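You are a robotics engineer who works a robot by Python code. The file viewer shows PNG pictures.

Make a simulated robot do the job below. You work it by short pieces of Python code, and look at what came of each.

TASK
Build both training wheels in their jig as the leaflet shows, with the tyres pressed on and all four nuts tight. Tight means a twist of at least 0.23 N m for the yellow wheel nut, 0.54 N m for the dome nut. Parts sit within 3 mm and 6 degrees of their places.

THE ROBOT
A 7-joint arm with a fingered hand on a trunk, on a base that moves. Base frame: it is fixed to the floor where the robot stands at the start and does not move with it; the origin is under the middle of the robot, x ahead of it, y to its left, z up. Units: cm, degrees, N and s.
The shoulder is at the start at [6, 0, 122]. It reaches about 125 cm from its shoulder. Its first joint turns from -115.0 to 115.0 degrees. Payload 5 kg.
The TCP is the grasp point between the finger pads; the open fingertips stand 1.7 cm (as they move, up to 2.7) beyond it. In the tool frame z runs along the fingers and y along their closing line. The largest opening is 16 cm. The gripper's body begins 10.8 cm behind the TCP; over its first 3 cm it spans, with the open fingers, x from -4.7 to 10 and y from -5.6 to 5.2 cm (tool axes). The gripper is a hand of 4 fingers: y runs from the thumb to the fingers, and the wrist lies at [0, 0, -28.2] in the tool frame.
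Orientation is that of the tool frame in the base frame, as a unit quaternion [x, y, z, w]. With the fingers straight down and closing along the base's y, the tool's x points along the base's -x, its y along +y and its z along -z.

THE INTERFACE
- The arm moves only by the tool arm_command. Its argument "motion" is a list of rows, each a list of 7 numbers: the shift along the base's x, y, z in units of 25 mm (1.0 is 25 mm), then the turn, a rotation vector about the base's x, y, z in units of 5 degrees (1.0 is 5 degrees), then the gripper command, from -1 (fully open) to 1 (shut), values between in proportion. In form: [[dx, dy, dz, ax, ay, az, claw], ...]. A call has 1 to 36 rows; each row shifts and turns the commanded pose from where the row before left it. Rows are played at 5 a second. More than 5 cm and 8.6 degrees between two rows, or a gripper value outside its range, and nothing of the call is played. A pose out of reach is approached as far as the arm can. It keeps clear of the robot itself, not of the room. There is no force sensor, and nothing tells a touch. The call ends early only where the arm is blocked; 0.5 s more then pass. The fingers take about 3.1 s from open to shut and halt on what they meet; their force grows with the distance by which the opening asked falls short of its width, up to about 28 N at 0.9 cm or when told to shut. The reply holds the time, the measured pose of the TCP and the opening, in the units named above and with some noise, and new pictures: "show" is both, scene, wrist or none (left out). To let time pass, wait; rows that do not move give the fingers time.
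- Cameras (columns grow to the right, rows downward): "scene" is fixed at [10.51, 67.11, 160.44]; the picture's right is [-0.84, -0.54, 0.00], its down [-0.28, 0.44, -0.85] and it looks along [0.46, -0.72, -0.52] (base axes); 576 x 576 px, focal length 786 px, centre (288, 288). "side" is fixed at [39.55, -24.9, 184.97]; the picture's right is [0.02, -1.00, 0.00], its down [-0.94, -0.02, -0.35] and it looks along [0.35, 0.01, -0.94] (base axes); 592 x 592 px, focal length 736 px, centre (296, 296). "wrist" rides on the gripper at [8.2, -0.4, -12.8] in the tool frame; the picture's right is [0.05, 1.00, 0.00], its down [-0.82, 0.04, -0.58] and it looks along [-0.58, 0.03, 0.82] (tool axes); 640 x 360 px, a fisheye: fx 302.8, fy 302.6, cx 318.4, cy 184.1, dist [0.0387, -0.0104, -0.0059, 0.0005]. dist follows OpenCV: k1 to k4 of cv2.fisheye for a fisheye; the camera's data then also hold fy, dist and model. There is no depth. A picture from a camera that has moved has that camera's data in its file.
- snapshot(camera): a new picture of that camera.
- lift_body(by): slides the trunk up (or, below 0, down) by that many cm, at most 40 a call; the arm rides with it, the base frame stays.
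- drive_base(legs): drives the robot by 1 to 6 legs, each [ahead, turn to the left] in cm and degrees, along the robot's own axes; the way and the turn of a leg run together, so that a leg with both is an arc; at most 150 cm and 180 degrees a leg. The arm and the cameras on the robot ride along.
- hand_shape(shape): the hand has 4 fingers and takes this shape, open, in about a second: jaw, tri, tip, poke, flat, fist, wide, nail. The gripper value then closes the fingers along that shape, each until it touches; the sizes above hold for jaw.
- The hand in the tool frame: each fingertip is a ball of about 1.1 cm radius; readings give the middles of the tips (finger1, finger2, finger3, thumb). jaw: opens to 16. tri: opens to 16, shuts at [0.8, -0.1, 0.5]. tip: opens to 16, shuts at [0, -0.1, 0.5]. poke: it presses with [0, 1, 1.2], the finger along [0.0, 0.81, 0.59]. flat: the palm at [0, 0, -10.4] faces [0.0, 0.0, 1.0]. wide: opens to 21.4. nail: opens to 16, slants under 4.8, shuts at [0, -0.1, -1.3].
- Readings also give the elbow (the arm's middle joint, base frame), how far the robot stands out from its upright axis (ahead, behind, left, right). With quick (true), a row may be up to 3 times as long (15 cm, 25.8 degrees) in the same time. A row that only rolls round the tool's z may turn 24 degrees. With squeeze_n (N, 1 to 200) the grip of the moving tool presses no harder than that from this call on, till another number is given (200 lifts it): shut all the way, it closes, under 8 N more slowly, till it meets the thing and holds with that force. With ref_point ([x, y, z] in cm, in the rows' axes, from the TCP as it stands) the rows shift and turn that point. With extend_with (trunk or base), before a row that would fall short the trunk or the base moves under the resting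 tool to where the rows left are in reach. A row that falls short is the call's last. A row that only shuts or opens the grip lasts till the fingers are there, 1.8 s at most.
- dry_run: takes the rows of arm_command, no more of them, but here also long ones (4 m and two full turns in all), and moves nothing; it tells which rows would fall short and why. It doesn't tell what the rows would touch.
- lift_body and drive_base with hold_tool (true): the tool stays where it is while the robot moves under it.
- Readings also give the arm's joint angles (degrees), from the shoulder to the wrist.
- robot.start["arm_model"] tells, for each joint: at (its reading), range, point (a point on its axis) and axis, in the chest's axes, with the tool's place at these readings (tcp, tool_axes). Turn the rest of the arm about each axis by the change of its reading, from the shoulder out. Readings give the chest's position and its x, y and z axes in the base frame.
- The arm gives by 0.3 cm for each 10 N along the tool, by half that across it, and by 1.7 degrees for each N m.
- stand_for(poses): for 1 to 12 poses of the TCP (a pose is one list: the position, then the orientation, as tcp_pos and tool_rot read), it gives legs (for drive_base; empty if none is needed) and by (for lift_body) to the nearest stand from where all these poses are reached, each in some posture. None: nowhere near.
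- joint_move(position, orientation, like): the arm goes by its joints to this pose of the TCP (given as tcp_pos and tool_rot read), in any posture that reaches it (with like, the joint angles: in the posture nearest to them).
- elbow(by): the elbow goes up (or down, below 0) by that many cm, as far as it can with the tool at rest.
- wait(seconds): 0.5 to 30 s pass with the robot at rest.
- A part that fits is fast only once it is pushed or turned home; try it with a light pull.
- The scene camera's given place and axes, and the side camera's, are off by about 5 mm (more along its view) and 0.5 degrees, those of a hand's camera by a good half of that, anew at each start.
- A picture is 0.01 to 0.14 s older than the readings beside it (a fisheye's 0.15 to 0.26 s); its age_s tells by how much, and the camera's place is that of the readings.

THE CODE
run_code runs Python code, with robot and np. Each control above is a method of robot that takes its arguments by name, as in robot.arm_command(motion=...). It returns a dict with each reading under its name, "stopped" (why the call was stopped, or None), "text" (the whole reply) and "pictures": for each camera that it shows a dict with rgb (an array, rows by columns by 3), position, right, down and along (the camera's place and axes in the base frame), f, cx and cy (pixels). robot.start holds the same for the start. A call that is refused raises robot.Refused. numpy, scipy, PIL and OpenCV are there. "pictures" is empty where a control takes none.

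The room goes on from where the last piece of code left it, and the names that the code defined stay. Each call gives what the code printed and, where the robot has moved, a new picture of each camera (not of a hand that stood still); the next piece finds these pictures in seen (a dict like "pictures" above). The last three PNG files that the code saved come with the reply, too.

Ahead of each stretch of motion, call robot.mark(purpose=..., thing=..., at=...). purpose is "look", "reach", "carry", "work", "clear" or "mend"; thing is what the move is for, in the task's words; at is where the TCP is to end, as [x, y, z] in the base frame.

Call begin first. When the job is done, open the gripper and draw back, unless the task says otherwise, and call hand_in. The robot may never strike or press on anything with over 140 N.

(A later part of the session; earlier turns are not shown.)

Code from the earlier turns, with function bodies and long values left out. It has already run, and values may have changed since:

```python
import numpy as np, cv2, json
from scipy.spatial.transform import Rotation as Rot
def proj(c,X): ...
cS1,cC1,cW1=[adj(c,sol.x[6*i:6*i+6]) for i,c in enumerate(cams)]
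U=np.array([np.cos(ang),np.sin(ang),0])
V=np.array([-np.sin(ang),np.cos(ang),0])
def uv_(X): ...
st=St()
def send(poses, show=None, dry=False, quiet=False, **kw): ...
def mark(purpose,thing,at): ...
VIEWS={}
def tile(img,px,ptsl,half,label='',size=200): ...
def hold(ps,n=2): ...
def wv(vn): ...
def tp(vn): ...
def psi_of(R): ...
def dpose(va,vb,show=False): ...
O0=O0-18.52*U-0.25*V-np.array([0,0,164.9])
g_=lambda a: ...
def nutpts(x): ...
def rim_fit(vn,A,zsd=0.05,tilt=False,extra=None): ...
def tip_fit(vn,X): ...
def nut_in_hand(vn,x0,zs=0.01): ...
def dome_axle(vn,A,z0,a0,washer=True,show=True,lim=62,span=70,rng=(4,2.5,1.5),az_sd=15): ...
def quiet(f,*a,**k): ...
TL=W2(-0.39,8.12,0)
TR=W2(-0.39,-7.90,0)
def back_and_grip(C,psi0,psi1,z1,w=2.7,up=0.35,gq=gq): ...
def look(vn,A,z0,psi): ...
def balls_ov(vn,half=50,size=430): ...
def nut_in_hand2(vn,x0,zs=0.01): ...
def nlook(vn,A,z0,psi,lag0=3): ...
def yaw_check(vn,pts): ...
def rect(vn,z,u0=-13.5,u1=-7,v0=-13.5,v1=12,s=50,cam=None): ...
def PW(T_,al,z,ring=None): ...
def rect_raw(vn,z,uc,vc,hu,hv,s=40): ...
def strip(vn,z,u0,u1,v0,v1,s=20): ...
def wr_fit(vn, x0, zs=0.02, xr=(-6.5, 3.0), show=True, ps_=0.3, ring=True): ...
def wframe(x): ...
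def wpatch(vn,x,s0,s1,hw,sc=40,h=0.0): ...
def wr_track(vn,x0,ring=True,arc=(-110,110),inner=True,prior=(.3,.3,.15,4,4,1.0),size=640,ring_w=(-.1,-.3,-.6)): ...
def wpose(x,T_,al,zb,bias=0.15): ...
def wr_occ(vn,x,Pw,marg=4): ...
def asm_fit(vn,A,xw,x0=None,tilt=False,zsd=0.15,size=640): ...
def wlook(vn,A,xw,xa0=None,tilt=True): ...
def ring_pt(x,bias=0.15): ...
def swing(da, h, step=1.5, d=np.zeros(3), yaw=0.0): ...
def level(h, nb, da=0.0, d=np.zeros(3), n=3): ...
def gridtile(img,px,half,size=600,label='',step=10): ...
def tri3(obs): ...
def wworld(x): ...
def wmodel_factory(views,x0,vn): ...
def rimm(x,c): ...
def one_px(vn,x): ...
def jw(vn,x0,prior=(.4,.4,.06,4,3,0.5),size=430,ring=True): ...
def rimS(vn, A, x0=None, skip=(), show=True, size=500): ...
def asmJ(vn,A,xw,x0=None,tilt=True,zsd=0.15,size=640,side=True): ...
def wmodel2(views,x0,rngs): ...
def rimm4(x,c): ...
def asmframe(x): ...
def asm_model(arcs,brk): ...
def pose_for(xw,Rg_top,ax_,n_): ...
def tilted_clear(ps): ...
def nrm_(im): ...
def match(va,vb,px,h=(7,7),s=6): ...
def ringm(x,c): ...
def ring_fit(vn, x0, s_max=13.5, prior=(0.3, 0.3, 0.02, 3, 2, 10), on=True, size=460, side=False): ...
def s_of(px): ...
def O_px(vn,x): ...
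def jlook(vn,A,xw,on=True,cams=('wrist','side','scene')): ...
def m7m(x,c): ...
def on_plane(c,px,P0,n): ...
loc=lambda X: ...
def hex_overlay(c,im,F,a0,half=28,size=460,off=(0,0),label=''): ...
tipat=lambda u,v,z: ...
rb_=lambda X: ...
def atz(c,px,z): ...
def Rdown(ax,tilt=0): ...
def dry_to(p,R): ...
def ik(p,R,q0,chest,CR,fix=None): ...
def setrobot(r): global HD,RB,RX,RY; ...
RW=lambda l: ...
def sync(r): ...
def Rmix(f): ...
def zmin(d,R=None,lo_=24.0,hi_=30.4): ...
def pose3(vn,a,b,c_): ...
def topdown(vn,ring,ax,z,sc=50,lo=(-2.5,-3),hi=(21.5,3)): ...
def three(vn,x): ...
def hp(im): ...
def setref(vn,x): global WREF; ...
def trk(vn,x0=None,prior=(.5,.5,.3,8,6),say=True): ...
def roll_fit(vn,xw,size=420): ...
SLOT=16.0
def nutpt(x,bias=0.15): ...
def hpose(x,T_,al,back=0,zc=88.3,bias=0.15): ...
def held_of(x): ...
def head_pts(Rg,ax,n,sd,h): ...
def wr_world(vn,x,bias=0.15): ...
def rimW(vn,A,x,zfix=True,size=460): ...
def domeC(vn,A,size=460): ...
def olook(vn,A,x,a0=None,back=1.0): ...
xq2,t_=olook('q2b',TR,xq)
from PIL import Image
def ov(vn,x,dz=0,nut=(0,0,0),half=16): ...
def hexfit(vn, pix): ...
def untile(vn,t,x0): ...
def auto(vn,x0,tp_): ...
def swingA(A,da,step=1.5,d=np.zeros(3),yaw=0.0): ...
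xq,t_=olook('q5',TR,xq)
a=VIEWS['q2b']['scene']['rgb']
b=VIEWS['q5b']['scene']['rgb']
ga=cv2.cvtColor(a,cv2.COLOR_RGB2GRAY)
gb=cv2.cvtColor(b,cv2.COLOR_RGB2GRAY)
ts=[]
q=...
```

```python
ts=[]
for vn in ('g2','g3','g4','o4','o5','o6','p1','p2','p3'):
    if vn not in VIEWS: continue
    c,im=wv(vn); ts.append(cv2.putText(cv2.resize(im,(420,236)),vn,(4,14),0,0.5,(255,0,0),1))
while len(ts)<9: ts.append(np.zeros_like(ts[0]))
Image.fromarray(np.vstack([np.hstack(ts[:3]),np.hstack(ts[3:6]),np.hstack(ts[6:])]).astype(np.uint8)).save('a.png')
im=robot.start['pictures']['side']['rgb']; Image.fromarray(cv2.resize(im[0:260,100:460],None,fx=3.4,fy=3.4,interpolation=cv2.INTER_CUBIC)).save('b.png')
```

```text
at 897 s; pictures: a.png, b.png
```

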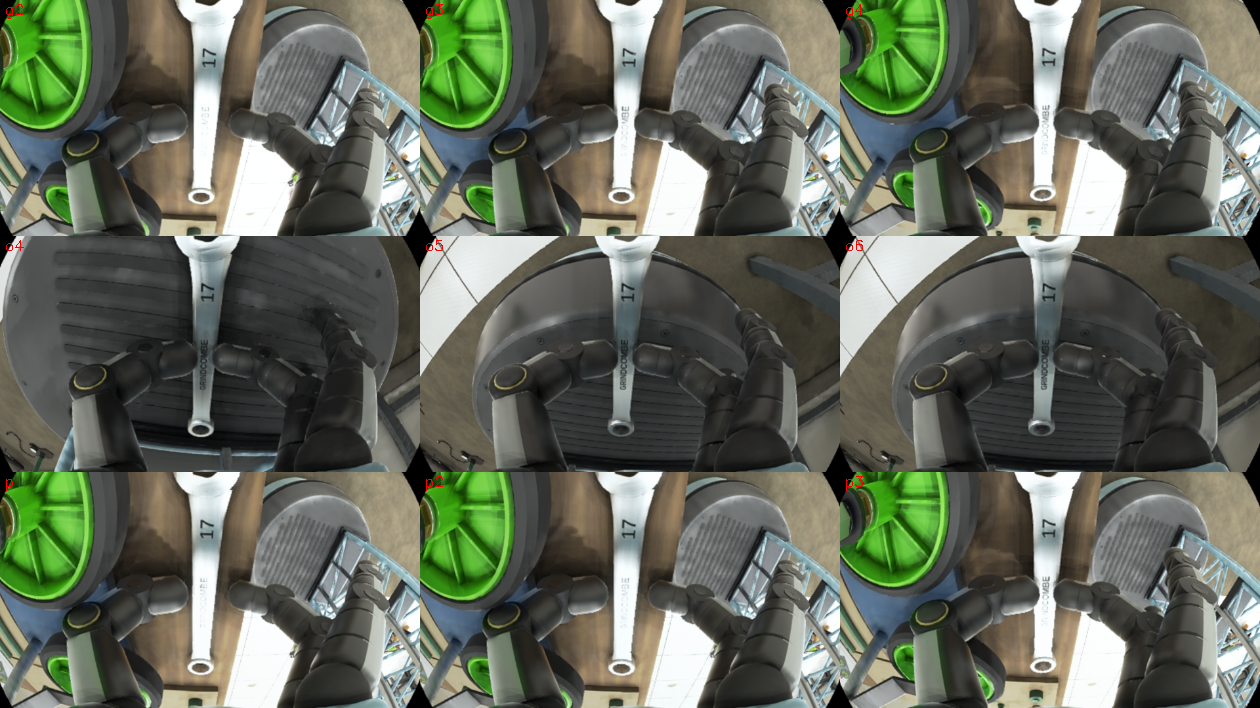

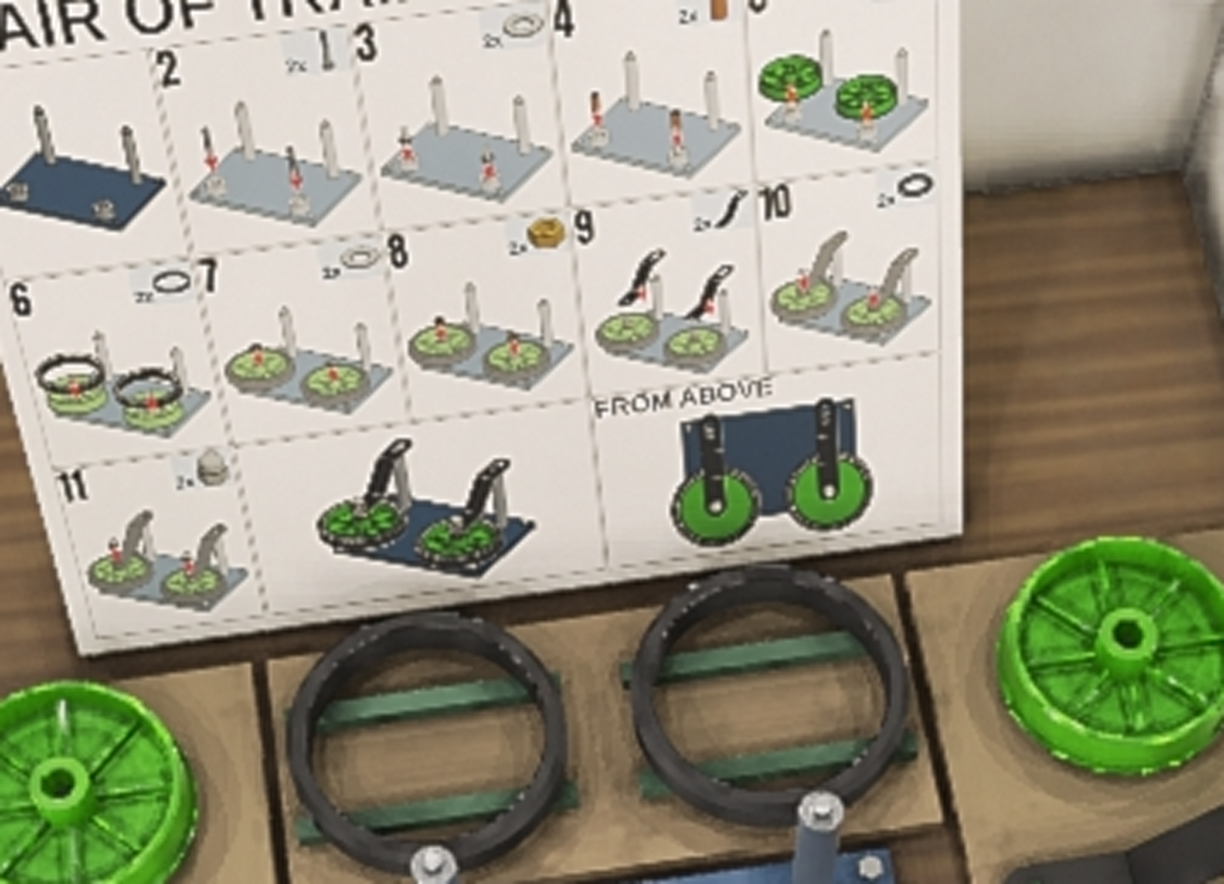

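```python
H0=O0*[1,1,0]-10.6*U-9.2*V+[0,0,80.85]
L=[]
for vn in VIEWS:
    if 'wrist' in VIEWS[vn] and 'r' in VIEWS[vn] and VIEWS[vn]['r'].get('t',1e9)<741:
        try: c,im=wv(vn)
        except Exception as e: continue
        q=proj(c,H0); dv=c['pos']-H0; d=np.linalg.norm(dv)
        if 45<q[0]<595 and 35<q[1]<330 and d<27: L.append((round(float(d/(dv[2]/d)**0.5),1),vn,np.round(q).tolist(),round(float(d),1)))
L.sort(); print(L[:24])
def rect(vn,C,half=3.2,size=400):
    c,im=wv(vn); g=np.linspace(-half,half,size); uu,vv=np.meshgrid(g,g)
    P_=C+(-vv.ravel())[:,None]*U+(-uu.ravel())[:,None]*V; q=proj(c,P_).reshape(size,size,2).astype(np.float32)
    return cv2.putText(cv2.remap(im,q[...,0],q[...,1],cv2.INTER_CUBIC),vn,(4,14),0,0.5,(255,0,0),1)
ts=[rect(l[1],H0) for l in L[:9]]
while len(ts)<9: ts.append(np.zeros_like(ts[0]))
Image.fromarray(np.vstack([np.hstack(ts[:3]),np.hstack(ts[3:6]),np.hstack(ts[6:])]).astype(np.uint8)).save('a.png')
```

```text
[(20.1, 'w11', [184.0, 36.0], 19.2), (20.2, 'u7', [179.0, 44.0], 19.2), (20.3, 'u5', [177.0, 43.0], 19.3), (20.6, 'u6', [182.0, 41.0], 19.6), (20.9, 'e2', [132.0, 80.0], 18.8), (20.9, 'e3', [132.0, 80.0], 18.8), (21.4, 'u4', [187.0, 40.0], 20.5), (21.4, 'v12', [185.0, 42.0], 20.4), (22.5, 'a17_5', [449.0, 63.0], 21.3), (22.5, 'a18', [452.0, 62.0], 21.3), (22.5, 'v11', [193.0, 36.0], 21.7), (22.7, 'a20_8', [456.0, 64.0], 21.3), (22.7, 'e1', [150.0, 67.0], 20.9), (23.2, 'a25', [460.0, 88.0], 21.6), (23.6, 'a24_7', [459.0, 88.0], 22.0), (23.8, 'a17_4', [459.0, 91.0], 22.1), (24.1, 'a20_7', [464.0, 102.0], 22.1), (24.3, 'a24_6', [460.0, 109.0], 22.4), (24.6, 'e16_0', [452.0, 85.0], 23.1), (25.0, 'a17_3', [457.0, 119.0], 22.8), (25.2, 'a24_5', [457.0, 124.0], 22.9), (25.5, 'a20_6', [457.0, 136.0], 23.0), (25.8, 'a14', [456.0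, 137.0], 23.3), (26.0, 'a24_4', [454.0, 142.0], 23.4)]
at 897 s; pictures: a.png
```

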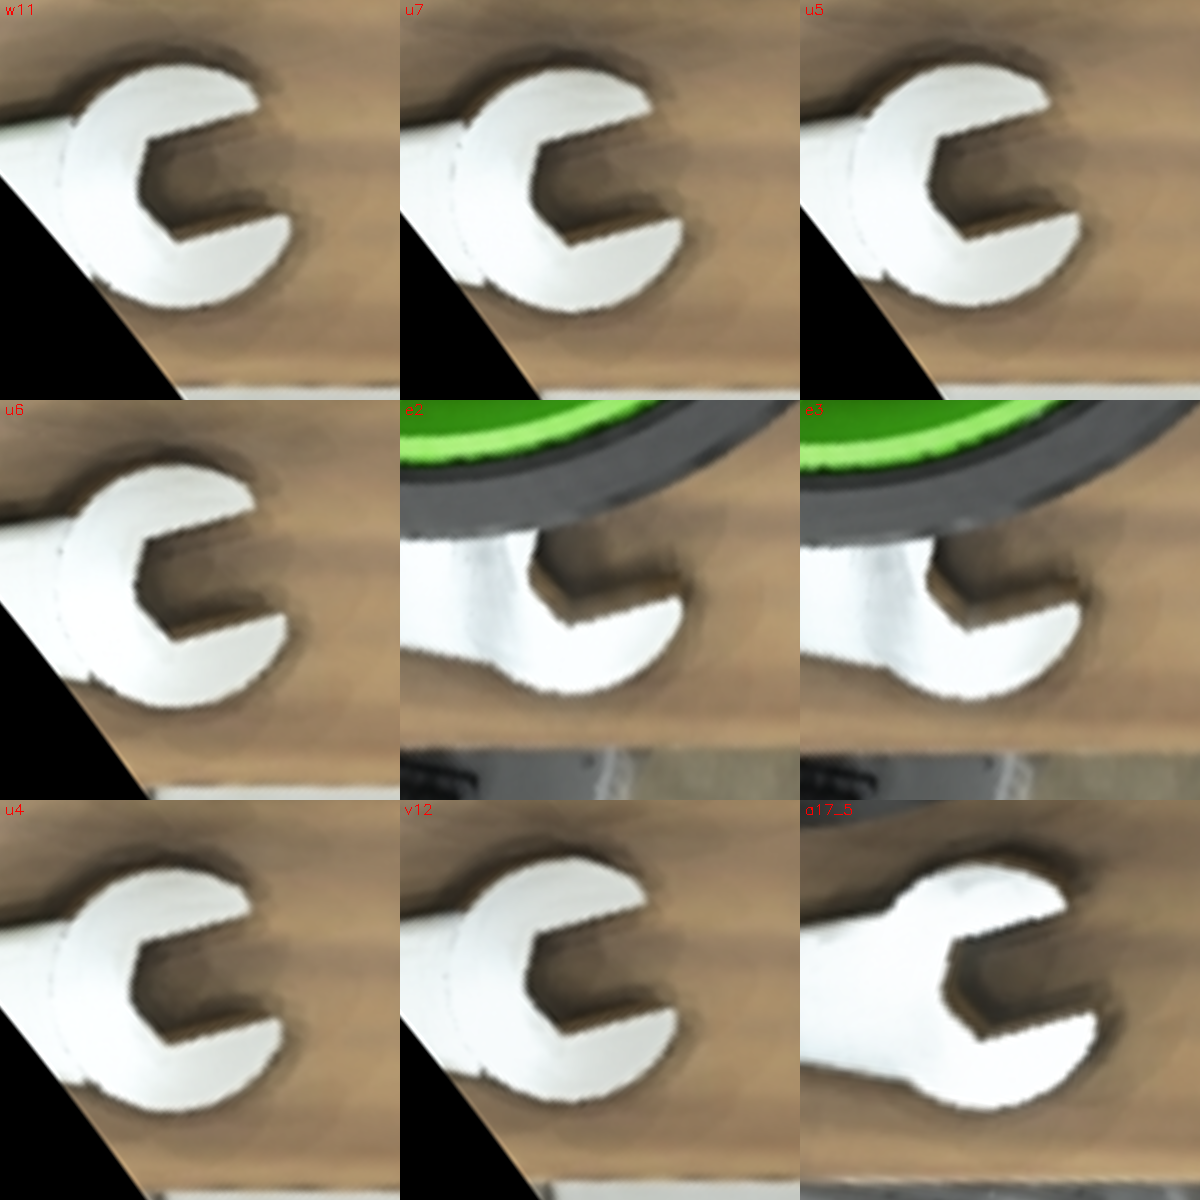

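```python
L=[]
for vn in VIEWS:
    if 'wrist' in VIEWS[vn] and 'r' in VIEWS[vn] and VIEWS[vn]['r'].get('t',0)>737:
        c,im=wv(vn); q=proj(c,TR+[0,0,88.5]); d=np.linalg.norm(c['pos']-(TR+[0,0,88.3]))
        if -15<q[0]<655 and -15<q[1]<375: L.append((VIEWS[vn]['r']['t'],vn,np.round(q).tolist(),round(float(d),1)))
L.sort(); print(L)
print([(v,VIEWS[v]['r']['width'],VIEWS[v]['r']['shape'],round(psi_of(VIEWS[v]['R']),1)) for v in ('e13','e14','e15','e16_0','e16_1','e16_2','e17')])
print([(v,[k for k in VIEWS[v] if k in('scene','side')]) for v in VIEWS if 'r' in VIEWS[v] and VIEWS[v]['r'].get('t',0)>716 and ('scene' in VIEWS[v] or 'side' in VIEWS[v])])
```

```text
[(741.3, 'g4', [-14.0, 82.0], 11.6), (744.3, 'g5', [-14.0, 82.0], 11.6), (750.7, 'g6', [206.0, 337.0], 34.9), (752.3, 'g7', [203.0, 349.0], 34.4), (753.6, 'g8', [204.0, 353.0], 34.2), (753.6, 'g8s', [204.0, 353.0], 34.2), (754.7, 'g9_0', [210.0, 356.0], 34.5), (756.0, 'g10', [210.0, 360.0], 34.5), (757.3, 'g11', [208.0, 363.0], 34.2), (758.6, 'g12_0', [217.0, 363.0], 34.6), (759.9, 'g12_1', [229.0, 366.0], 35.0), (761.2, 'g12_2', [242.0, 369.0], 35.4), (762.5, 'g12_3', [254.0, 369.0], 35.7), (763.8, 'g12_4', [267.0, 372.0], 35.9), (765.1, 'g12_5', [280.0, 373.0], 36.1), (766.4, 'g12_6', [298.0, 374.0], 36.3), (767.7, 'g12_7', [311.0, 373.0], 36.4), (769.1, 'g12_8', [326.0, 372.0], 36.3), (770.2, 'g13_0', [311.0, 373.0], 36.3), (771.3, 'g13_1', [298.0, 373.0], 36.4), (772.4, 'g13_2', [286.0, 373.0], 36.2), (773.5, 'g13_3', [277.0, 373.0], 36.1), (775.5, 'g14', [273.0, 368.0], 36.3), (775.5, 'm0', [273.0, 368.0], 36.3), (782.2, 'm1', [251.0, 325.0], 38.5), (784.3, 'm2', [251.0, 325.0], 38.5), (787.4, 'm3', [242.0, 355.0], 35.8), (789.5, 'm4', [239.0, 350.0], 36.0), (792.3, 'm5', [252.0, 304.0], 36.0), (795.3,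 'm6', [250.0, 302.0], 36.1), (799.8, 'm7', [210.0, 346.0], 31.4), (799.8, 'm8', [210.0, 346.0], 31.4), (800.4, 'm9', [210.0, 346.0], 31.4), (800.4, 'n0', [210.0, 346.0], 31.4), (809.2, 'n1', [213.0, 324.0], 32.5), (812.3, 'n2', [247.0, 325.0], 30.3), (814.0, 'n3', [245.0, 304.0], 32.7), (878.5, 'p3', [-11.0, 79.0], 11.6)]
[('e13', 2.62, 'nail', np.float64(-154.0)), ('e14', 1.0, 'nail', np.float64(-154.0)), ('e15', 0.94, 'nail', np.float64(-254.0)), ('e16_0', 0.89, 'nail', np.float64(78.0)), ('e16_1', 0.82, 'nail', np.float64(50.0)), ('e16_2', 0.82, 'nail', np.float64(22.0)), ('e17', 2.55, 'nail', np.float64(22.0))]
[('n0', ['scene', 'side']), ('n1', ['scene']), ('n2', ['scene']), ('n3', ['scene']), ('n4', ['side', 'scene']), ('n5', ['side', 'scene']), ('e17', ['scene']), ('f4', ['scene', 'side']), ('g1', ['scene']), ('g2', ['scene']), ('g3', ['scene']), ('g4', ['scene']), ('g6', ['scene', 'side']), ('g8s', ['side', 'scene']), ('m0', ['side', 'scene']), ('m1', ['side', 'scene']), ('m2f', ['side', 'scene']), ('m3', ['side', 'scene']), ('m4', ['side', 'scene']), ('m5', ['side', 'scene']), ('m6', ['side', 'scene']), ('m7', ['side', 'scene']), ('m8', ['scene', 'side']), ('m9', ['scene', 'side']), ('o8', ['side', 'scene']), ('q1', ['scene', 'side']), ('q2', ['scene']), ('q2b', ['scene']), ('q3', ['scene']), ('q3b', ['scene']), ('q4', ['scene']), ('q4b', ['scene']), ('q5', ['scene']), ('q5b', ['scene'])]
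at 897 s; pictures: none, as the robot has not moved
```

```python
r1=[];r2=[]
for vn in ('g3','g4','p2','p3'):
    c,im=wv(vn); q=np.array([25.,80])
    th=np.radians(-3.5+60*np.arange(7)); pts=[proj(c,TR*[1,1,0]+0.975*(np.outer(np.cos(th),U)+np.outer(np.sin(th),V))+[0,0,z]) for z in (87.92,88.66)]
    r1.append(tile(g_(im),q,pts,50,vn,320))
for vn in ('n1','n2','n3','g6'):
    c,im=wv(vn); q=proj(c,TR+[0,0,88.5]); r2.append(tile(g_(im),q,[],18,vn,320))
q=proj(cC1,TR+[0,0,88.6])
r3=[tile(VIEWS[vn]['scene']['rgb'],q,[],12,vn,320) for vn in ('g6','n5','o8','q1')]
Image.fromarray(np.vstack([np.hstack(r1),np.hstack(r2),np.hstack(r3)]).astype(np.uint8)).save('a.png')
```

```text
at 897 s; pictures: a.png
```

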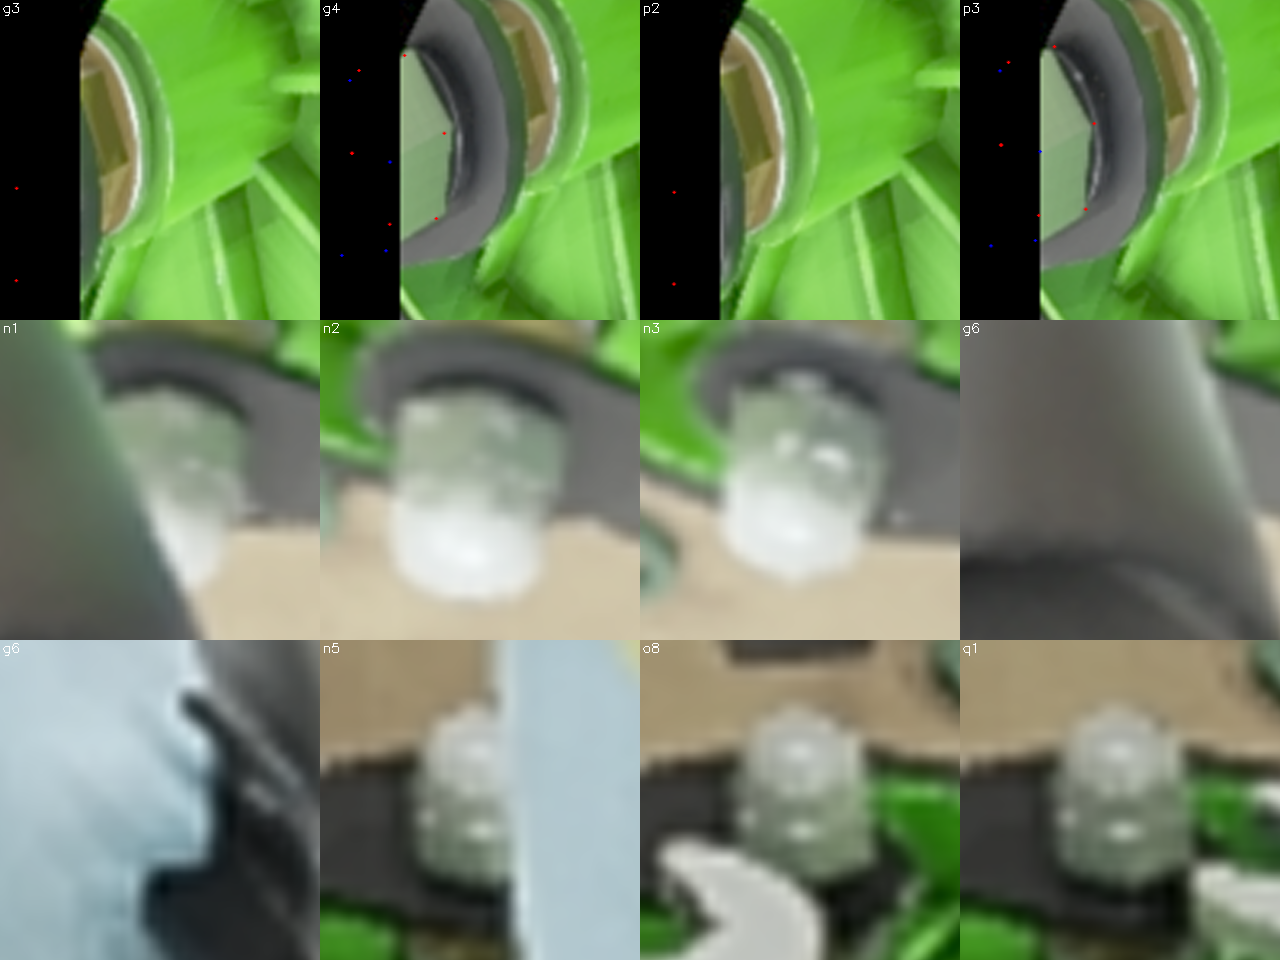

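```python
xq=trk('q5b',xq,prior=(.5,.5,.1,8,6),say=False); xq[5]=0.5
def repose(x,al,d,n=4):
    X_=np.r_[x[:2],x[2]-0.12,x[3:]]; h=nutpt(X_,0); C=st.p+st.R.apply(h); _,R1=hpose(X_,TR,al); rv=(R1*st.R.inv()).as_rotvec(); ps=[]
    for i in range(1,n+1):
        f=i/n; Rf=Rot.from_rotvec(rv*f)*st.R; ps.append((C+d*f-Rf.apply(h),Rf,1.0))
    return ps
ps=repose(xq,160.5,-0.33*V+[0,0,0.08],5)
print(np.round(uv_(ps[-1][0]),2),np.round(uv_(st.p),2),np.round((ps[-1][1]*st.R.inv()).as_rotvec(degrees=True),2))
r=send(hold(ps,3),show='wrist')
def ql(vn):
    global xq
    xq,t_=olook(vn,TR,xq); ro,_=quiet(roll_fit,vn,xq); print('  roll %.1f'%ro,VIEWS[vn]['r']['fingertips'][1::2])
    a=ov(vn,xq); Image.fromarray(np.hstack(a).astype(np.uint8)).save('b.png'); return t_
ql('q6');
```

```text
[-10.34  -5.77  88.32] [-10.36  -5.54  88.46] [ 4.67 -1.76 -0.64]
t 898.9 stop None bench [-10.37  -5.58  88.3 ] err [-0.07  0.19 -0.02] rerr [0.13 0.38 0.31] w 0.44 q [24.1, 34.1, 0.6, 134.2, -3.2, 11.2, 79.3] elbow [-21.63   1.88 160.71]
q6 wrench [-9.69, -0.35, -0.2, -1.29, 1.64, 0.5] n 5 cc [0.87, 0.82, 0.88, 0.99, 0.99] res 0.27
  alpha 161.2 hand 159.6 rim [-0.27 -7.87] slot [-1.68 -7.76 88.23] rim ahead 1.41 left -0.04 twist 0.31 0.33 arm err [-0.1  -0.17  0.02] [ 0.15 -0.08  0.08] w 0.44
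  roll -1.7 [[-0.05, 1.14, -1.27], [-0.06, -2.0, -1.15]]
at 899 s; pictures: scene, wrist, side, b.png
```

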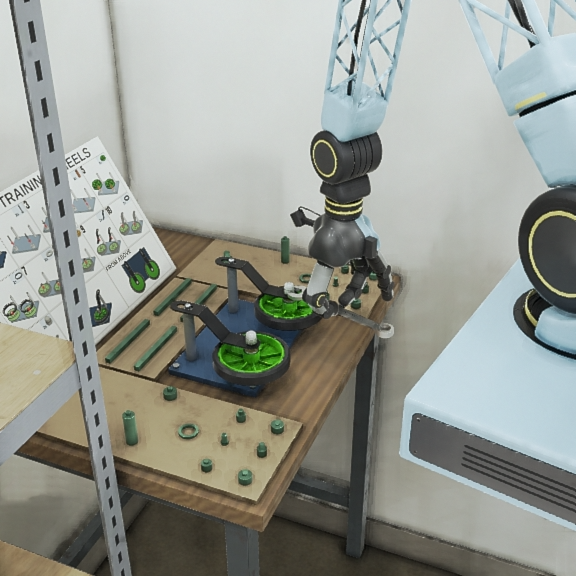

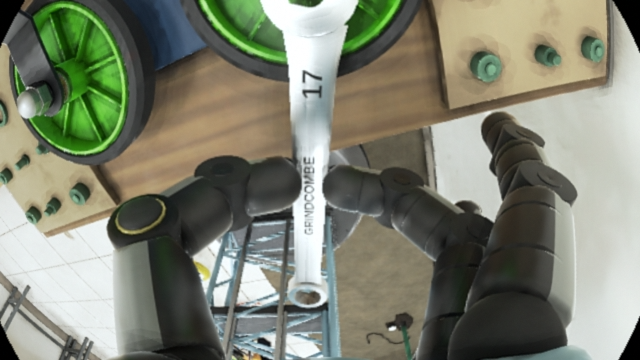

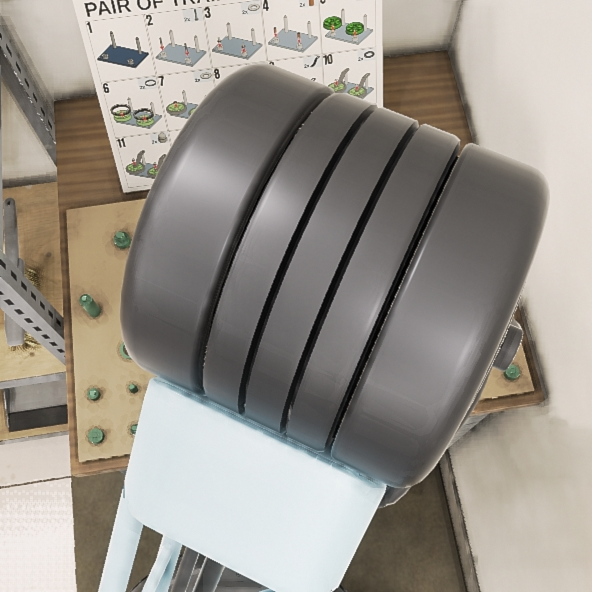

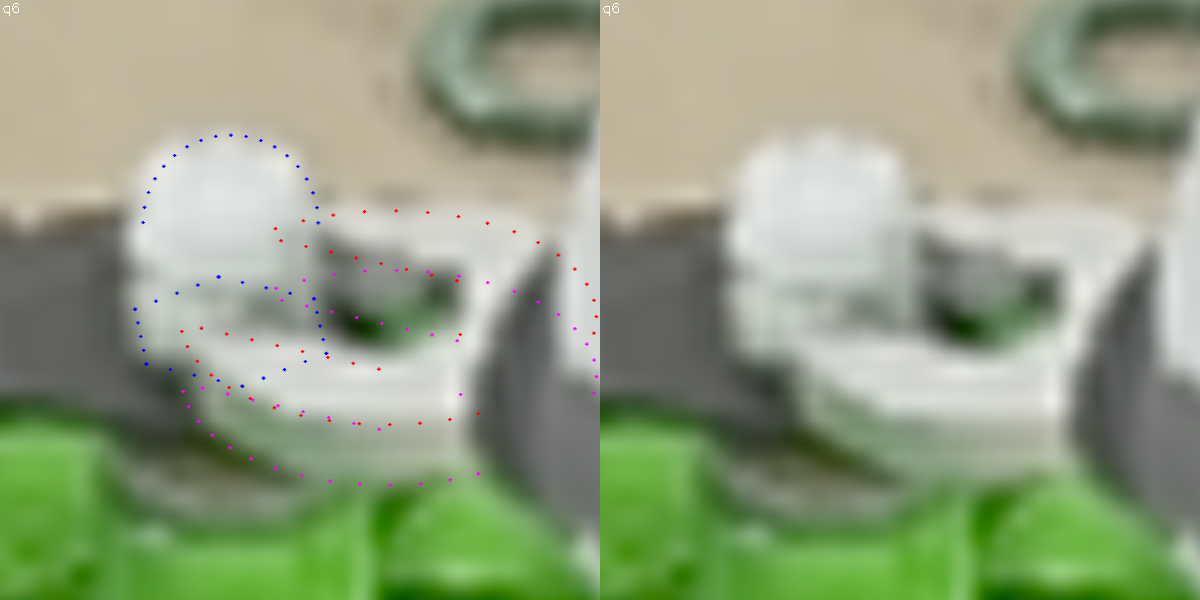

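```python
for vn in ('g6','g10','g12_4','g12_8','g13_3','o5','o6','o7','o8','p3','q1'):
    try:
        x=trk(vn,xq2,prior=(.5,.5,.3,8,6),say=False); x=trk(vn,x,prior=(.5,.5,.3,8,6),say=False); print(vn,np.round(x[:5],2),VIEWS[vn]['r']['width'],VIEWS[vn]['r']['fingertips'][1::2],'psi %.1f'%psi_of(VIEWS[vn]['R']))
    except Exception as e: print(vn,e)
for vn in ['g10','g11']+['g12_%d'%i for i in range(9)]+['g13_%d'%i for i in range(4)]:
    x=trk(vn,xq2,prior=(.5,.5,.3,8,6),say=False); x=trk(vn,x,prior=(.5,.5,.3,8,6),say=False); p,R=tp(vn)
    print(vn,'psi %.1f'%psi_of(VIEWS[vn]['R']),np.round(x[:5],2),'twist %.2f'%(R*VIEWS[vn]['R'].inv()).as_rotvec(degrees=True)[2],VIEWS[vn]['r']['width'])
```

```text
g6 [-9.7  -0.17 -0.37 -0.59  0.23] 0.54 [[-0.06, 1.43, -1.14], [-0.06, -1.97, -1.32]] psi -48.5
g10 [-9.65 -0.17 -0.45 -0.72  1.58] 0.54 [[-0.06, 1.43, -1.14], [-0.06, -1.97, -1.32]] psi -52.5
g12_4 [-9.67 -0.21 -0.37 -2.23  0.66] 0.52 [[0.0, 1.34, -1.06], [-0.06, -1.97, -1.32]] psi -75.6
g12_8 [-9.62 -0.36 -0.3  -7.25  0.7 ] 0.52 [[0.0, 1.34, -1.06], [-0.02, -2.06, -1.21]] psi -95.9
g13_3 [-9.7  -0.33 -0.3  -0.66  1.24] 0.49 [[0.03, 1.23, -1.03], [0.0, -2.01, -1.16]] psi -79.7
o5 [-9.74 -0.26 -0.22  0.04  0.52] 0.65 [[-0.08, 1.33, -1.06], [0.05, -2.03, -1.22]] psi -119.8
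o6 [-9.73 -0.19 -0.21  0.    0.33] 0.64 [[0.01, 1.47, -0.97], [0.07, -1.94, -1.25]] psi -119.8
o7 [-9.71 -0.2  -0.19  0.12  0.4 ] 0.61 [[-0.02, 1.27, -1.02], [0.07, -1.94, -1.25]] psi -179.8
o8 [-9.72 -0.21 -0.17 -0.08  0.67] 0.61 [[-0.02, 1.27, -1.02], [0.07, -1.94, -1.25]] psi -240.7
p3 [-9.66 -0.15 -0.41 -0.58 -0.08] 0.56 [[-0.01, 1.4, -1.0], [0.01, -1.84, -1.34]] psi 89.0
q1 [-9.65 -0.17 -0.42 -0.56  0.1 ] 0.54 [[-0.01, 1.4, -1.0], [0.01, -1.84, -1.34]] psi -195.7
g10 psi -52.5 [-9.65 -0.17 -0.45 -0.72  1.58] twist 0.34 0.54
g11 psi -51.7 [-9.66 -0.18 -0.42 -0.62  0.33] twist 0.09 0.53
g12_0 psi -55.6 [-9.65 -0.19 -0.43 -0.71  0.26] twist 0.43 0.53
g12_1 psi -60.6 [-9.64 -0.19 -0.45 -0.89 -0.01] twist 0.50 0.53
g12_2 psi -65.6 [-9.65 -0.2  -0.43 -1.17  0.15] twist 0.62 0.53
g12_3 psi -70.6 [-9.65 -0.21 -0.42 -1.49  0.11] twist 0.82 0.52
g12_4 psi -75.6 [-9.67 -0.21 -0.37 -2.23  0.66] twist 1.10 0.52
g12_5 psi -80.6 [-9.66 -0.23 -0.37 -2.92  0.83] twist 0.91 0.52
g12_6 psi -85.7 [-9.65 -0.24 -0.33 -4.37  0.68] twist 0.93 0.52
g12_7 psi -90.8 [-9.6  -0.27 -0.38 -5.55 -0.03] twist 0.99 0.52
g12_8 psi -95.9 [-9.62 -0.36 -0.3  -7.25  0.7 ] twist 0.87 0.52
g13_0 psi -91.0 [-9.65 -0.37 -0.3  -4.95  0.55] twist 0.39 0.53
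g13_1 psi -86.7 [-9.66 -0.37 -0.32 -2.97  0.42] twist 0.13 0.52
g13_2 psi -83.2 [-9.7  -0.36 -0.29 -1.73  1.04] twist 0.28 0.52
g13_3 psi -79.7 [-9.7  -0.33 -0.3  -0.66  1.24] twist 0.36 0.49
at 899 s; pictures: none, as the robot has not moved
```

```python
sl=np.cos(np.radians(-3.5))*U+np.sin(np.radians(-3.5))*V
p0,R0=st.p.copy(),st.R; C=TR*[1,1,0]+[0,0,p0[2]]; ps=[]
for d,da in ((0.2,0),(0.4,0),(0.55,-0.5),(0.6,-1.5),(0.6,-2.5)):
    Q=Rot.from_euler('z',da,degrees=True); ps.append((C+Q.apply(p0+sl*d-C)+[0,0,-0.05*d/0.6],Q*R0,1.0))
r=send(hold(ps,3),show='wrist')
t_=ql('q7'); Image.fromarray(t_.astype(np.uint8)).save('a.png')
```

```text
t 900.8 stop None bench [-10.03  -5.24  88.11] err [-0.41  0.1  -0.17] rerr [0.41 0.52 0.29] w 0.37 q [23.1, 34.3, 0.3, 133.8, -1.6, 11.6, 81.0] elbow [-21.39   2.44 160.55]
q7 wrench [-9.68, -0.34, -0.24, -1.23, 0.69, 0.5] n 5 cc [0.87, 0.87, 0.88, 0.98, 0.99] res 0.28
  alpha 158.7 hand 157.1 rim [-0.22 -7.98] slot [-1.43 -7.82 88.2 ] rim ahead 1.22 left -0.05 twist 0.29 0.18 arm err [-0.42 -0.    0.16] [-0.09 -0.04  0.  ] w 0.37
  roll -1.3 [[-0.04, 1.16, -1.21], [-0.06, -2.0, -1.15]]
at 901 s; pictures: scene, wrist, side, b.png, a.png
```

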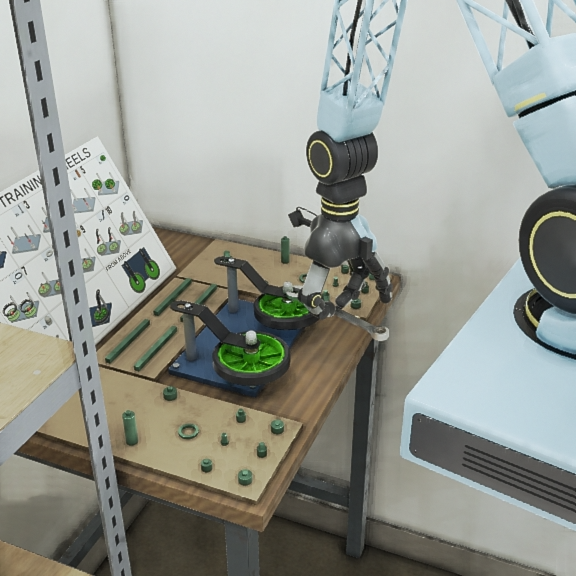

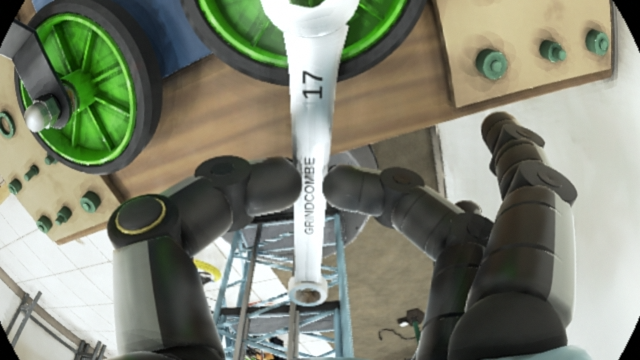

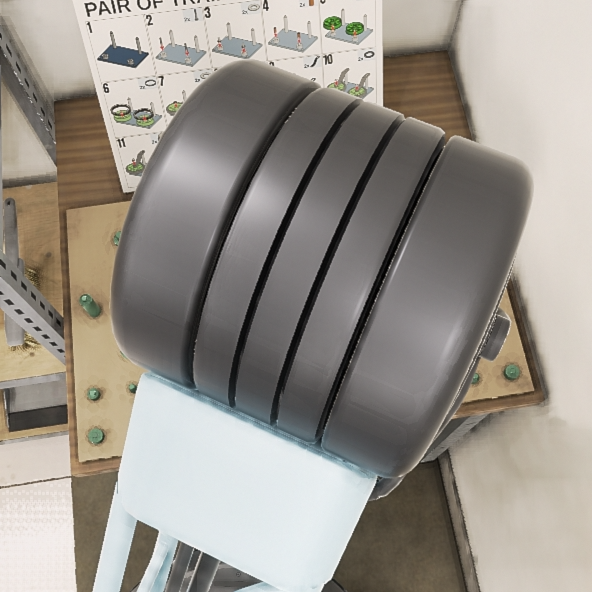

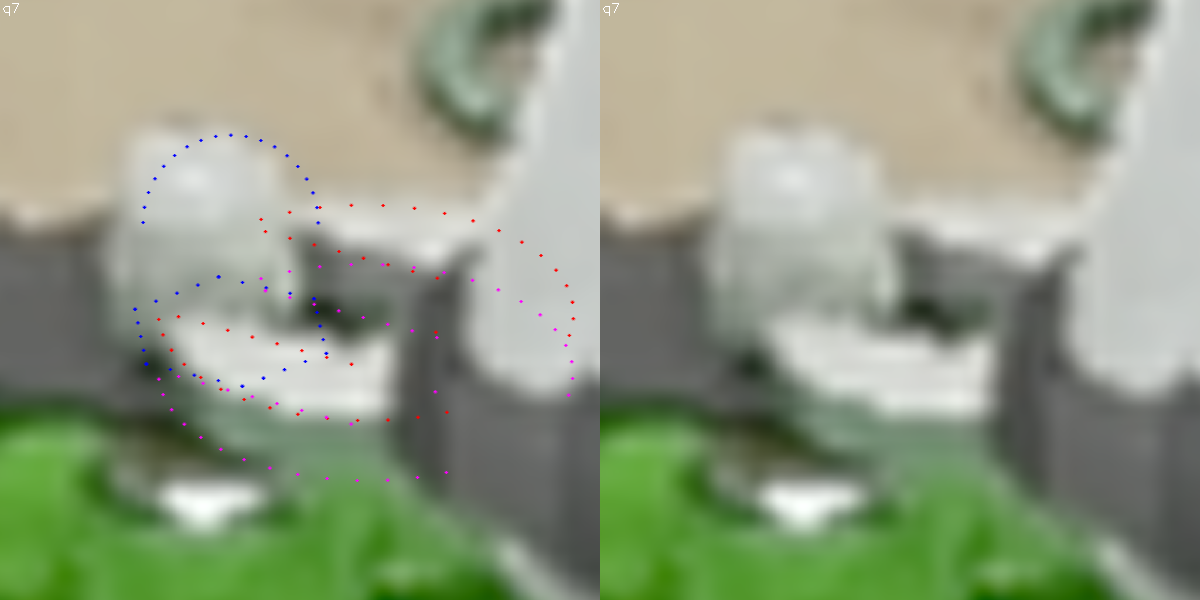

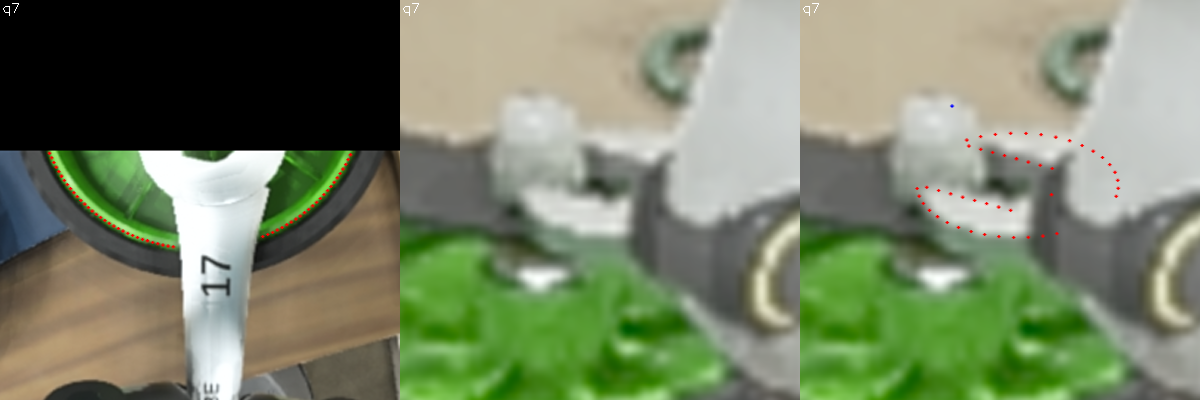

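```python
mark('mend','wrench on the right dome nut',st.p-1.0*sl)
def stroke(A,seq):
    # seq: (forward along the slot, turn about the axle, up), cumulative
    p0,R0=st.p.copy(),st.R; C=A*[1,1,0]+[0,0,p0[2]]; X_=np.r_[xq[:2],xq[2]-0.12,xq[3:]]
    ax=R0.apply(wframe(X_)[1])*[1,1,0]; s_=Rot.from_euler('z',SLOT,degrees=True).apply(ax/np.linalg.norm(ax)); ps=[]
    for d,da,z in seq:
        Q=Rot.from_euler('z',da,degrees=True); ps.append((C+Q.apply(p0+s_*d-C)+[0,0,z],Q*R0,1.0))
    return ps
ps=stroke(TR,[(-0.3,0,0.03),(-0.6,0,0.07),(-0.85,-0.7,0.1),(-0.9,-2,0.1),(-0.93,-3.5,0.1),(-0.96,-5,0.1),(-1.0,-6,0.1)])
r=send(hold(ps,3),show='wrist')
t_=ql('q8'); Image.fromarray(t_.astype(np.uint8)).save('a.png')
```

```text
t 902.9 stop None bench [-10.39  -4.34  88.22] err [-0.07 -0.1  -0.15] rerr [0.35 0.23 0.53] w 0.38 q [21.4, 33.9, -0.8, 135.2, 1.5, 10.3, 84.6] elbow [-20.89   2.94 160.78]
q8 wrench [-9.67, -0.33, -0.2, -2.66, 1.29, 0.5] n 5 cc [0.74, 0.83, 0.9, 0.98, 0.99] res 0.25
  alpha 154.3 hand 151.1 rim [-0.43 -7.95] slot [-2.   -7.58 88.22] rim ahead 1.61 left -0.10 twist 0.53 0.51 arm err [-0.03  0.12  0.15] [0.09 0.03 0.16] w 0.38
  roll 2.5 [[-0.04, 1.16, -1.21], [-0.06, -2.0, -1.15]]
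at 903 s; pictures: scene, wrist, side, b.png, a.png
```

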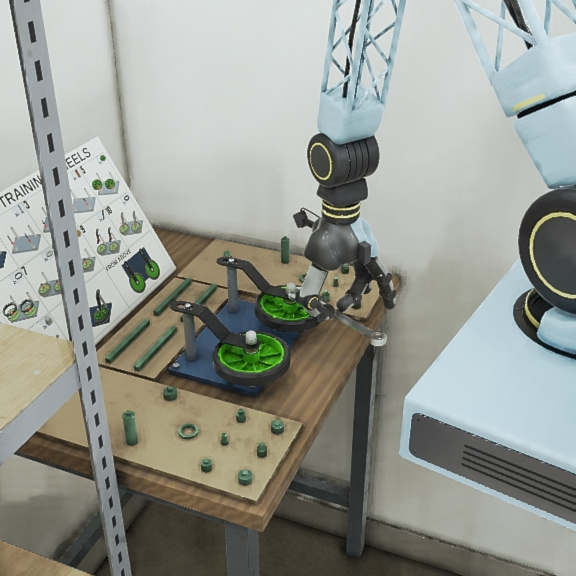

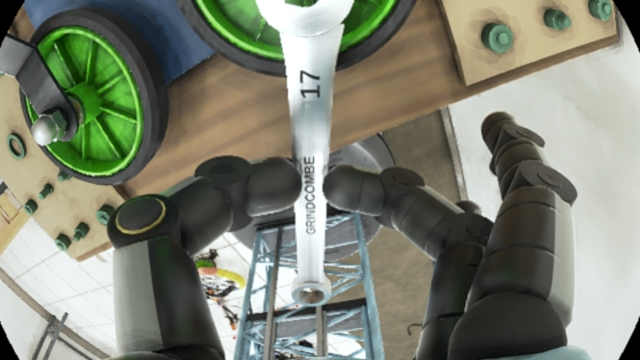

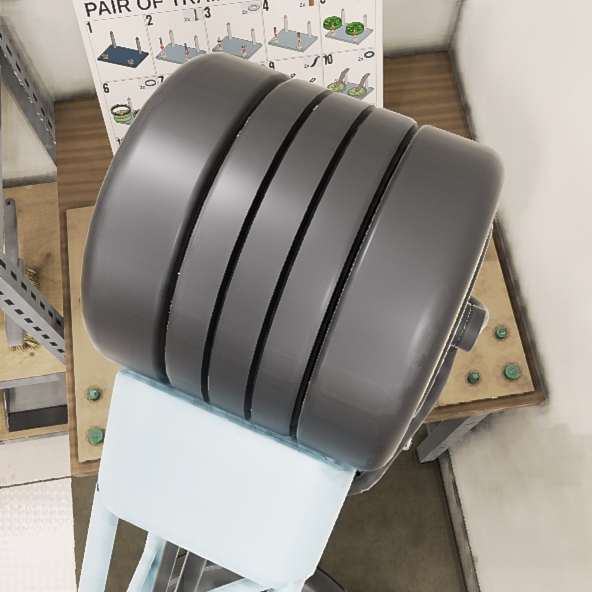

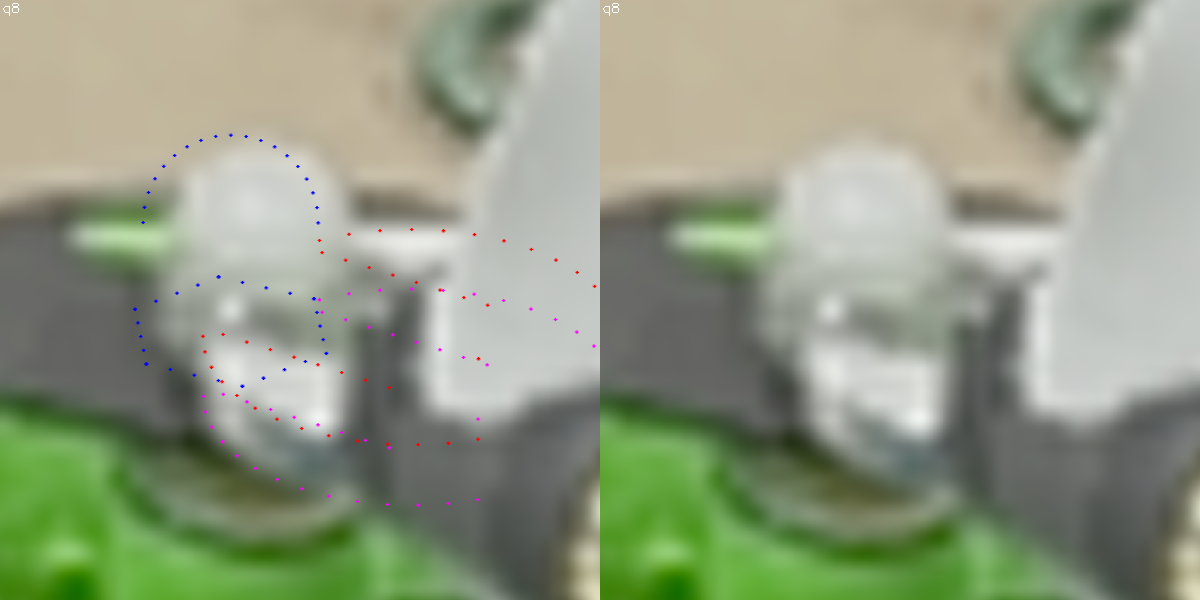

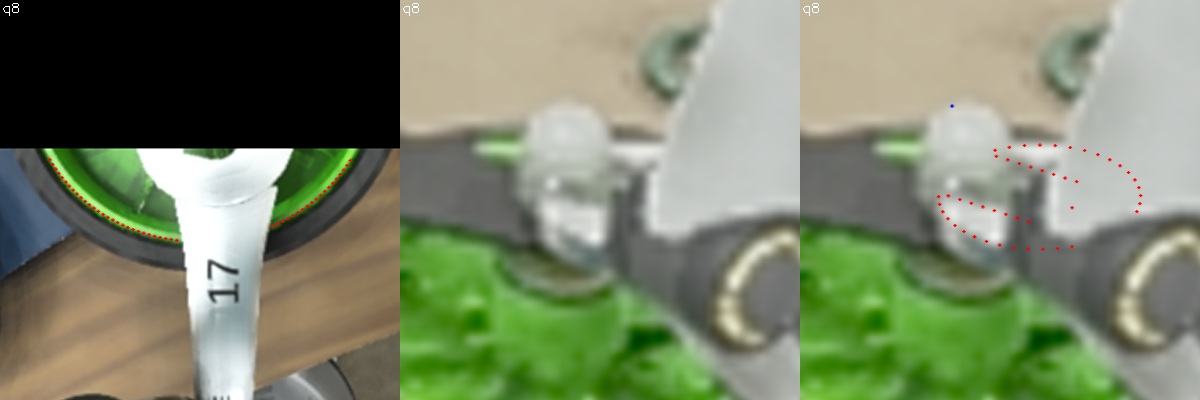

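```python
ps=stroke(TR,[(0.1,1.2,0),(0.2,2.4,0),(0.3,3.6,0),(0.35,4.8,0),(0.35,6,0)])
r=send(hold(ps,3),show='wrist')
t_=ql('q9'); Image.fromarray(t_.astype(np.uint8)).save('a.png')
```

```text
t 904.7 stop None bench [-10.38  -5.29  88.14] err [-0.1   0.02 -0.23] rerr [0.21 0.22 0.17] w 0.37 q [23.1, 34.1, 0.0, 134.5, -1.2, 10.7, 80.5] elbow [-21.57   2.38 160.53]
q9 wrench [-9.66, -0.32, -0.22, -1.91, 0.92, 0.5] n 5 cc [0.88, 0.82, 0.85, 0.98, 0.98] res 0.27
  alpha 159.2 hand 157.1 rim [-0.32 -8.01] slot [-1.75 -7.81 88.23] rim ahead 1.44 left -0.08 twist 0.17 0.06 arm err [-0.11 -0.    0.23] [0.06 0.03 0.17] w 0.37
  roll 1.3 [[0.04, 1.36, -1.07], [-0.06, -2.0, -1.15]]
at 905 s; pictures: scene, wrist, side, b.png, a.png
```

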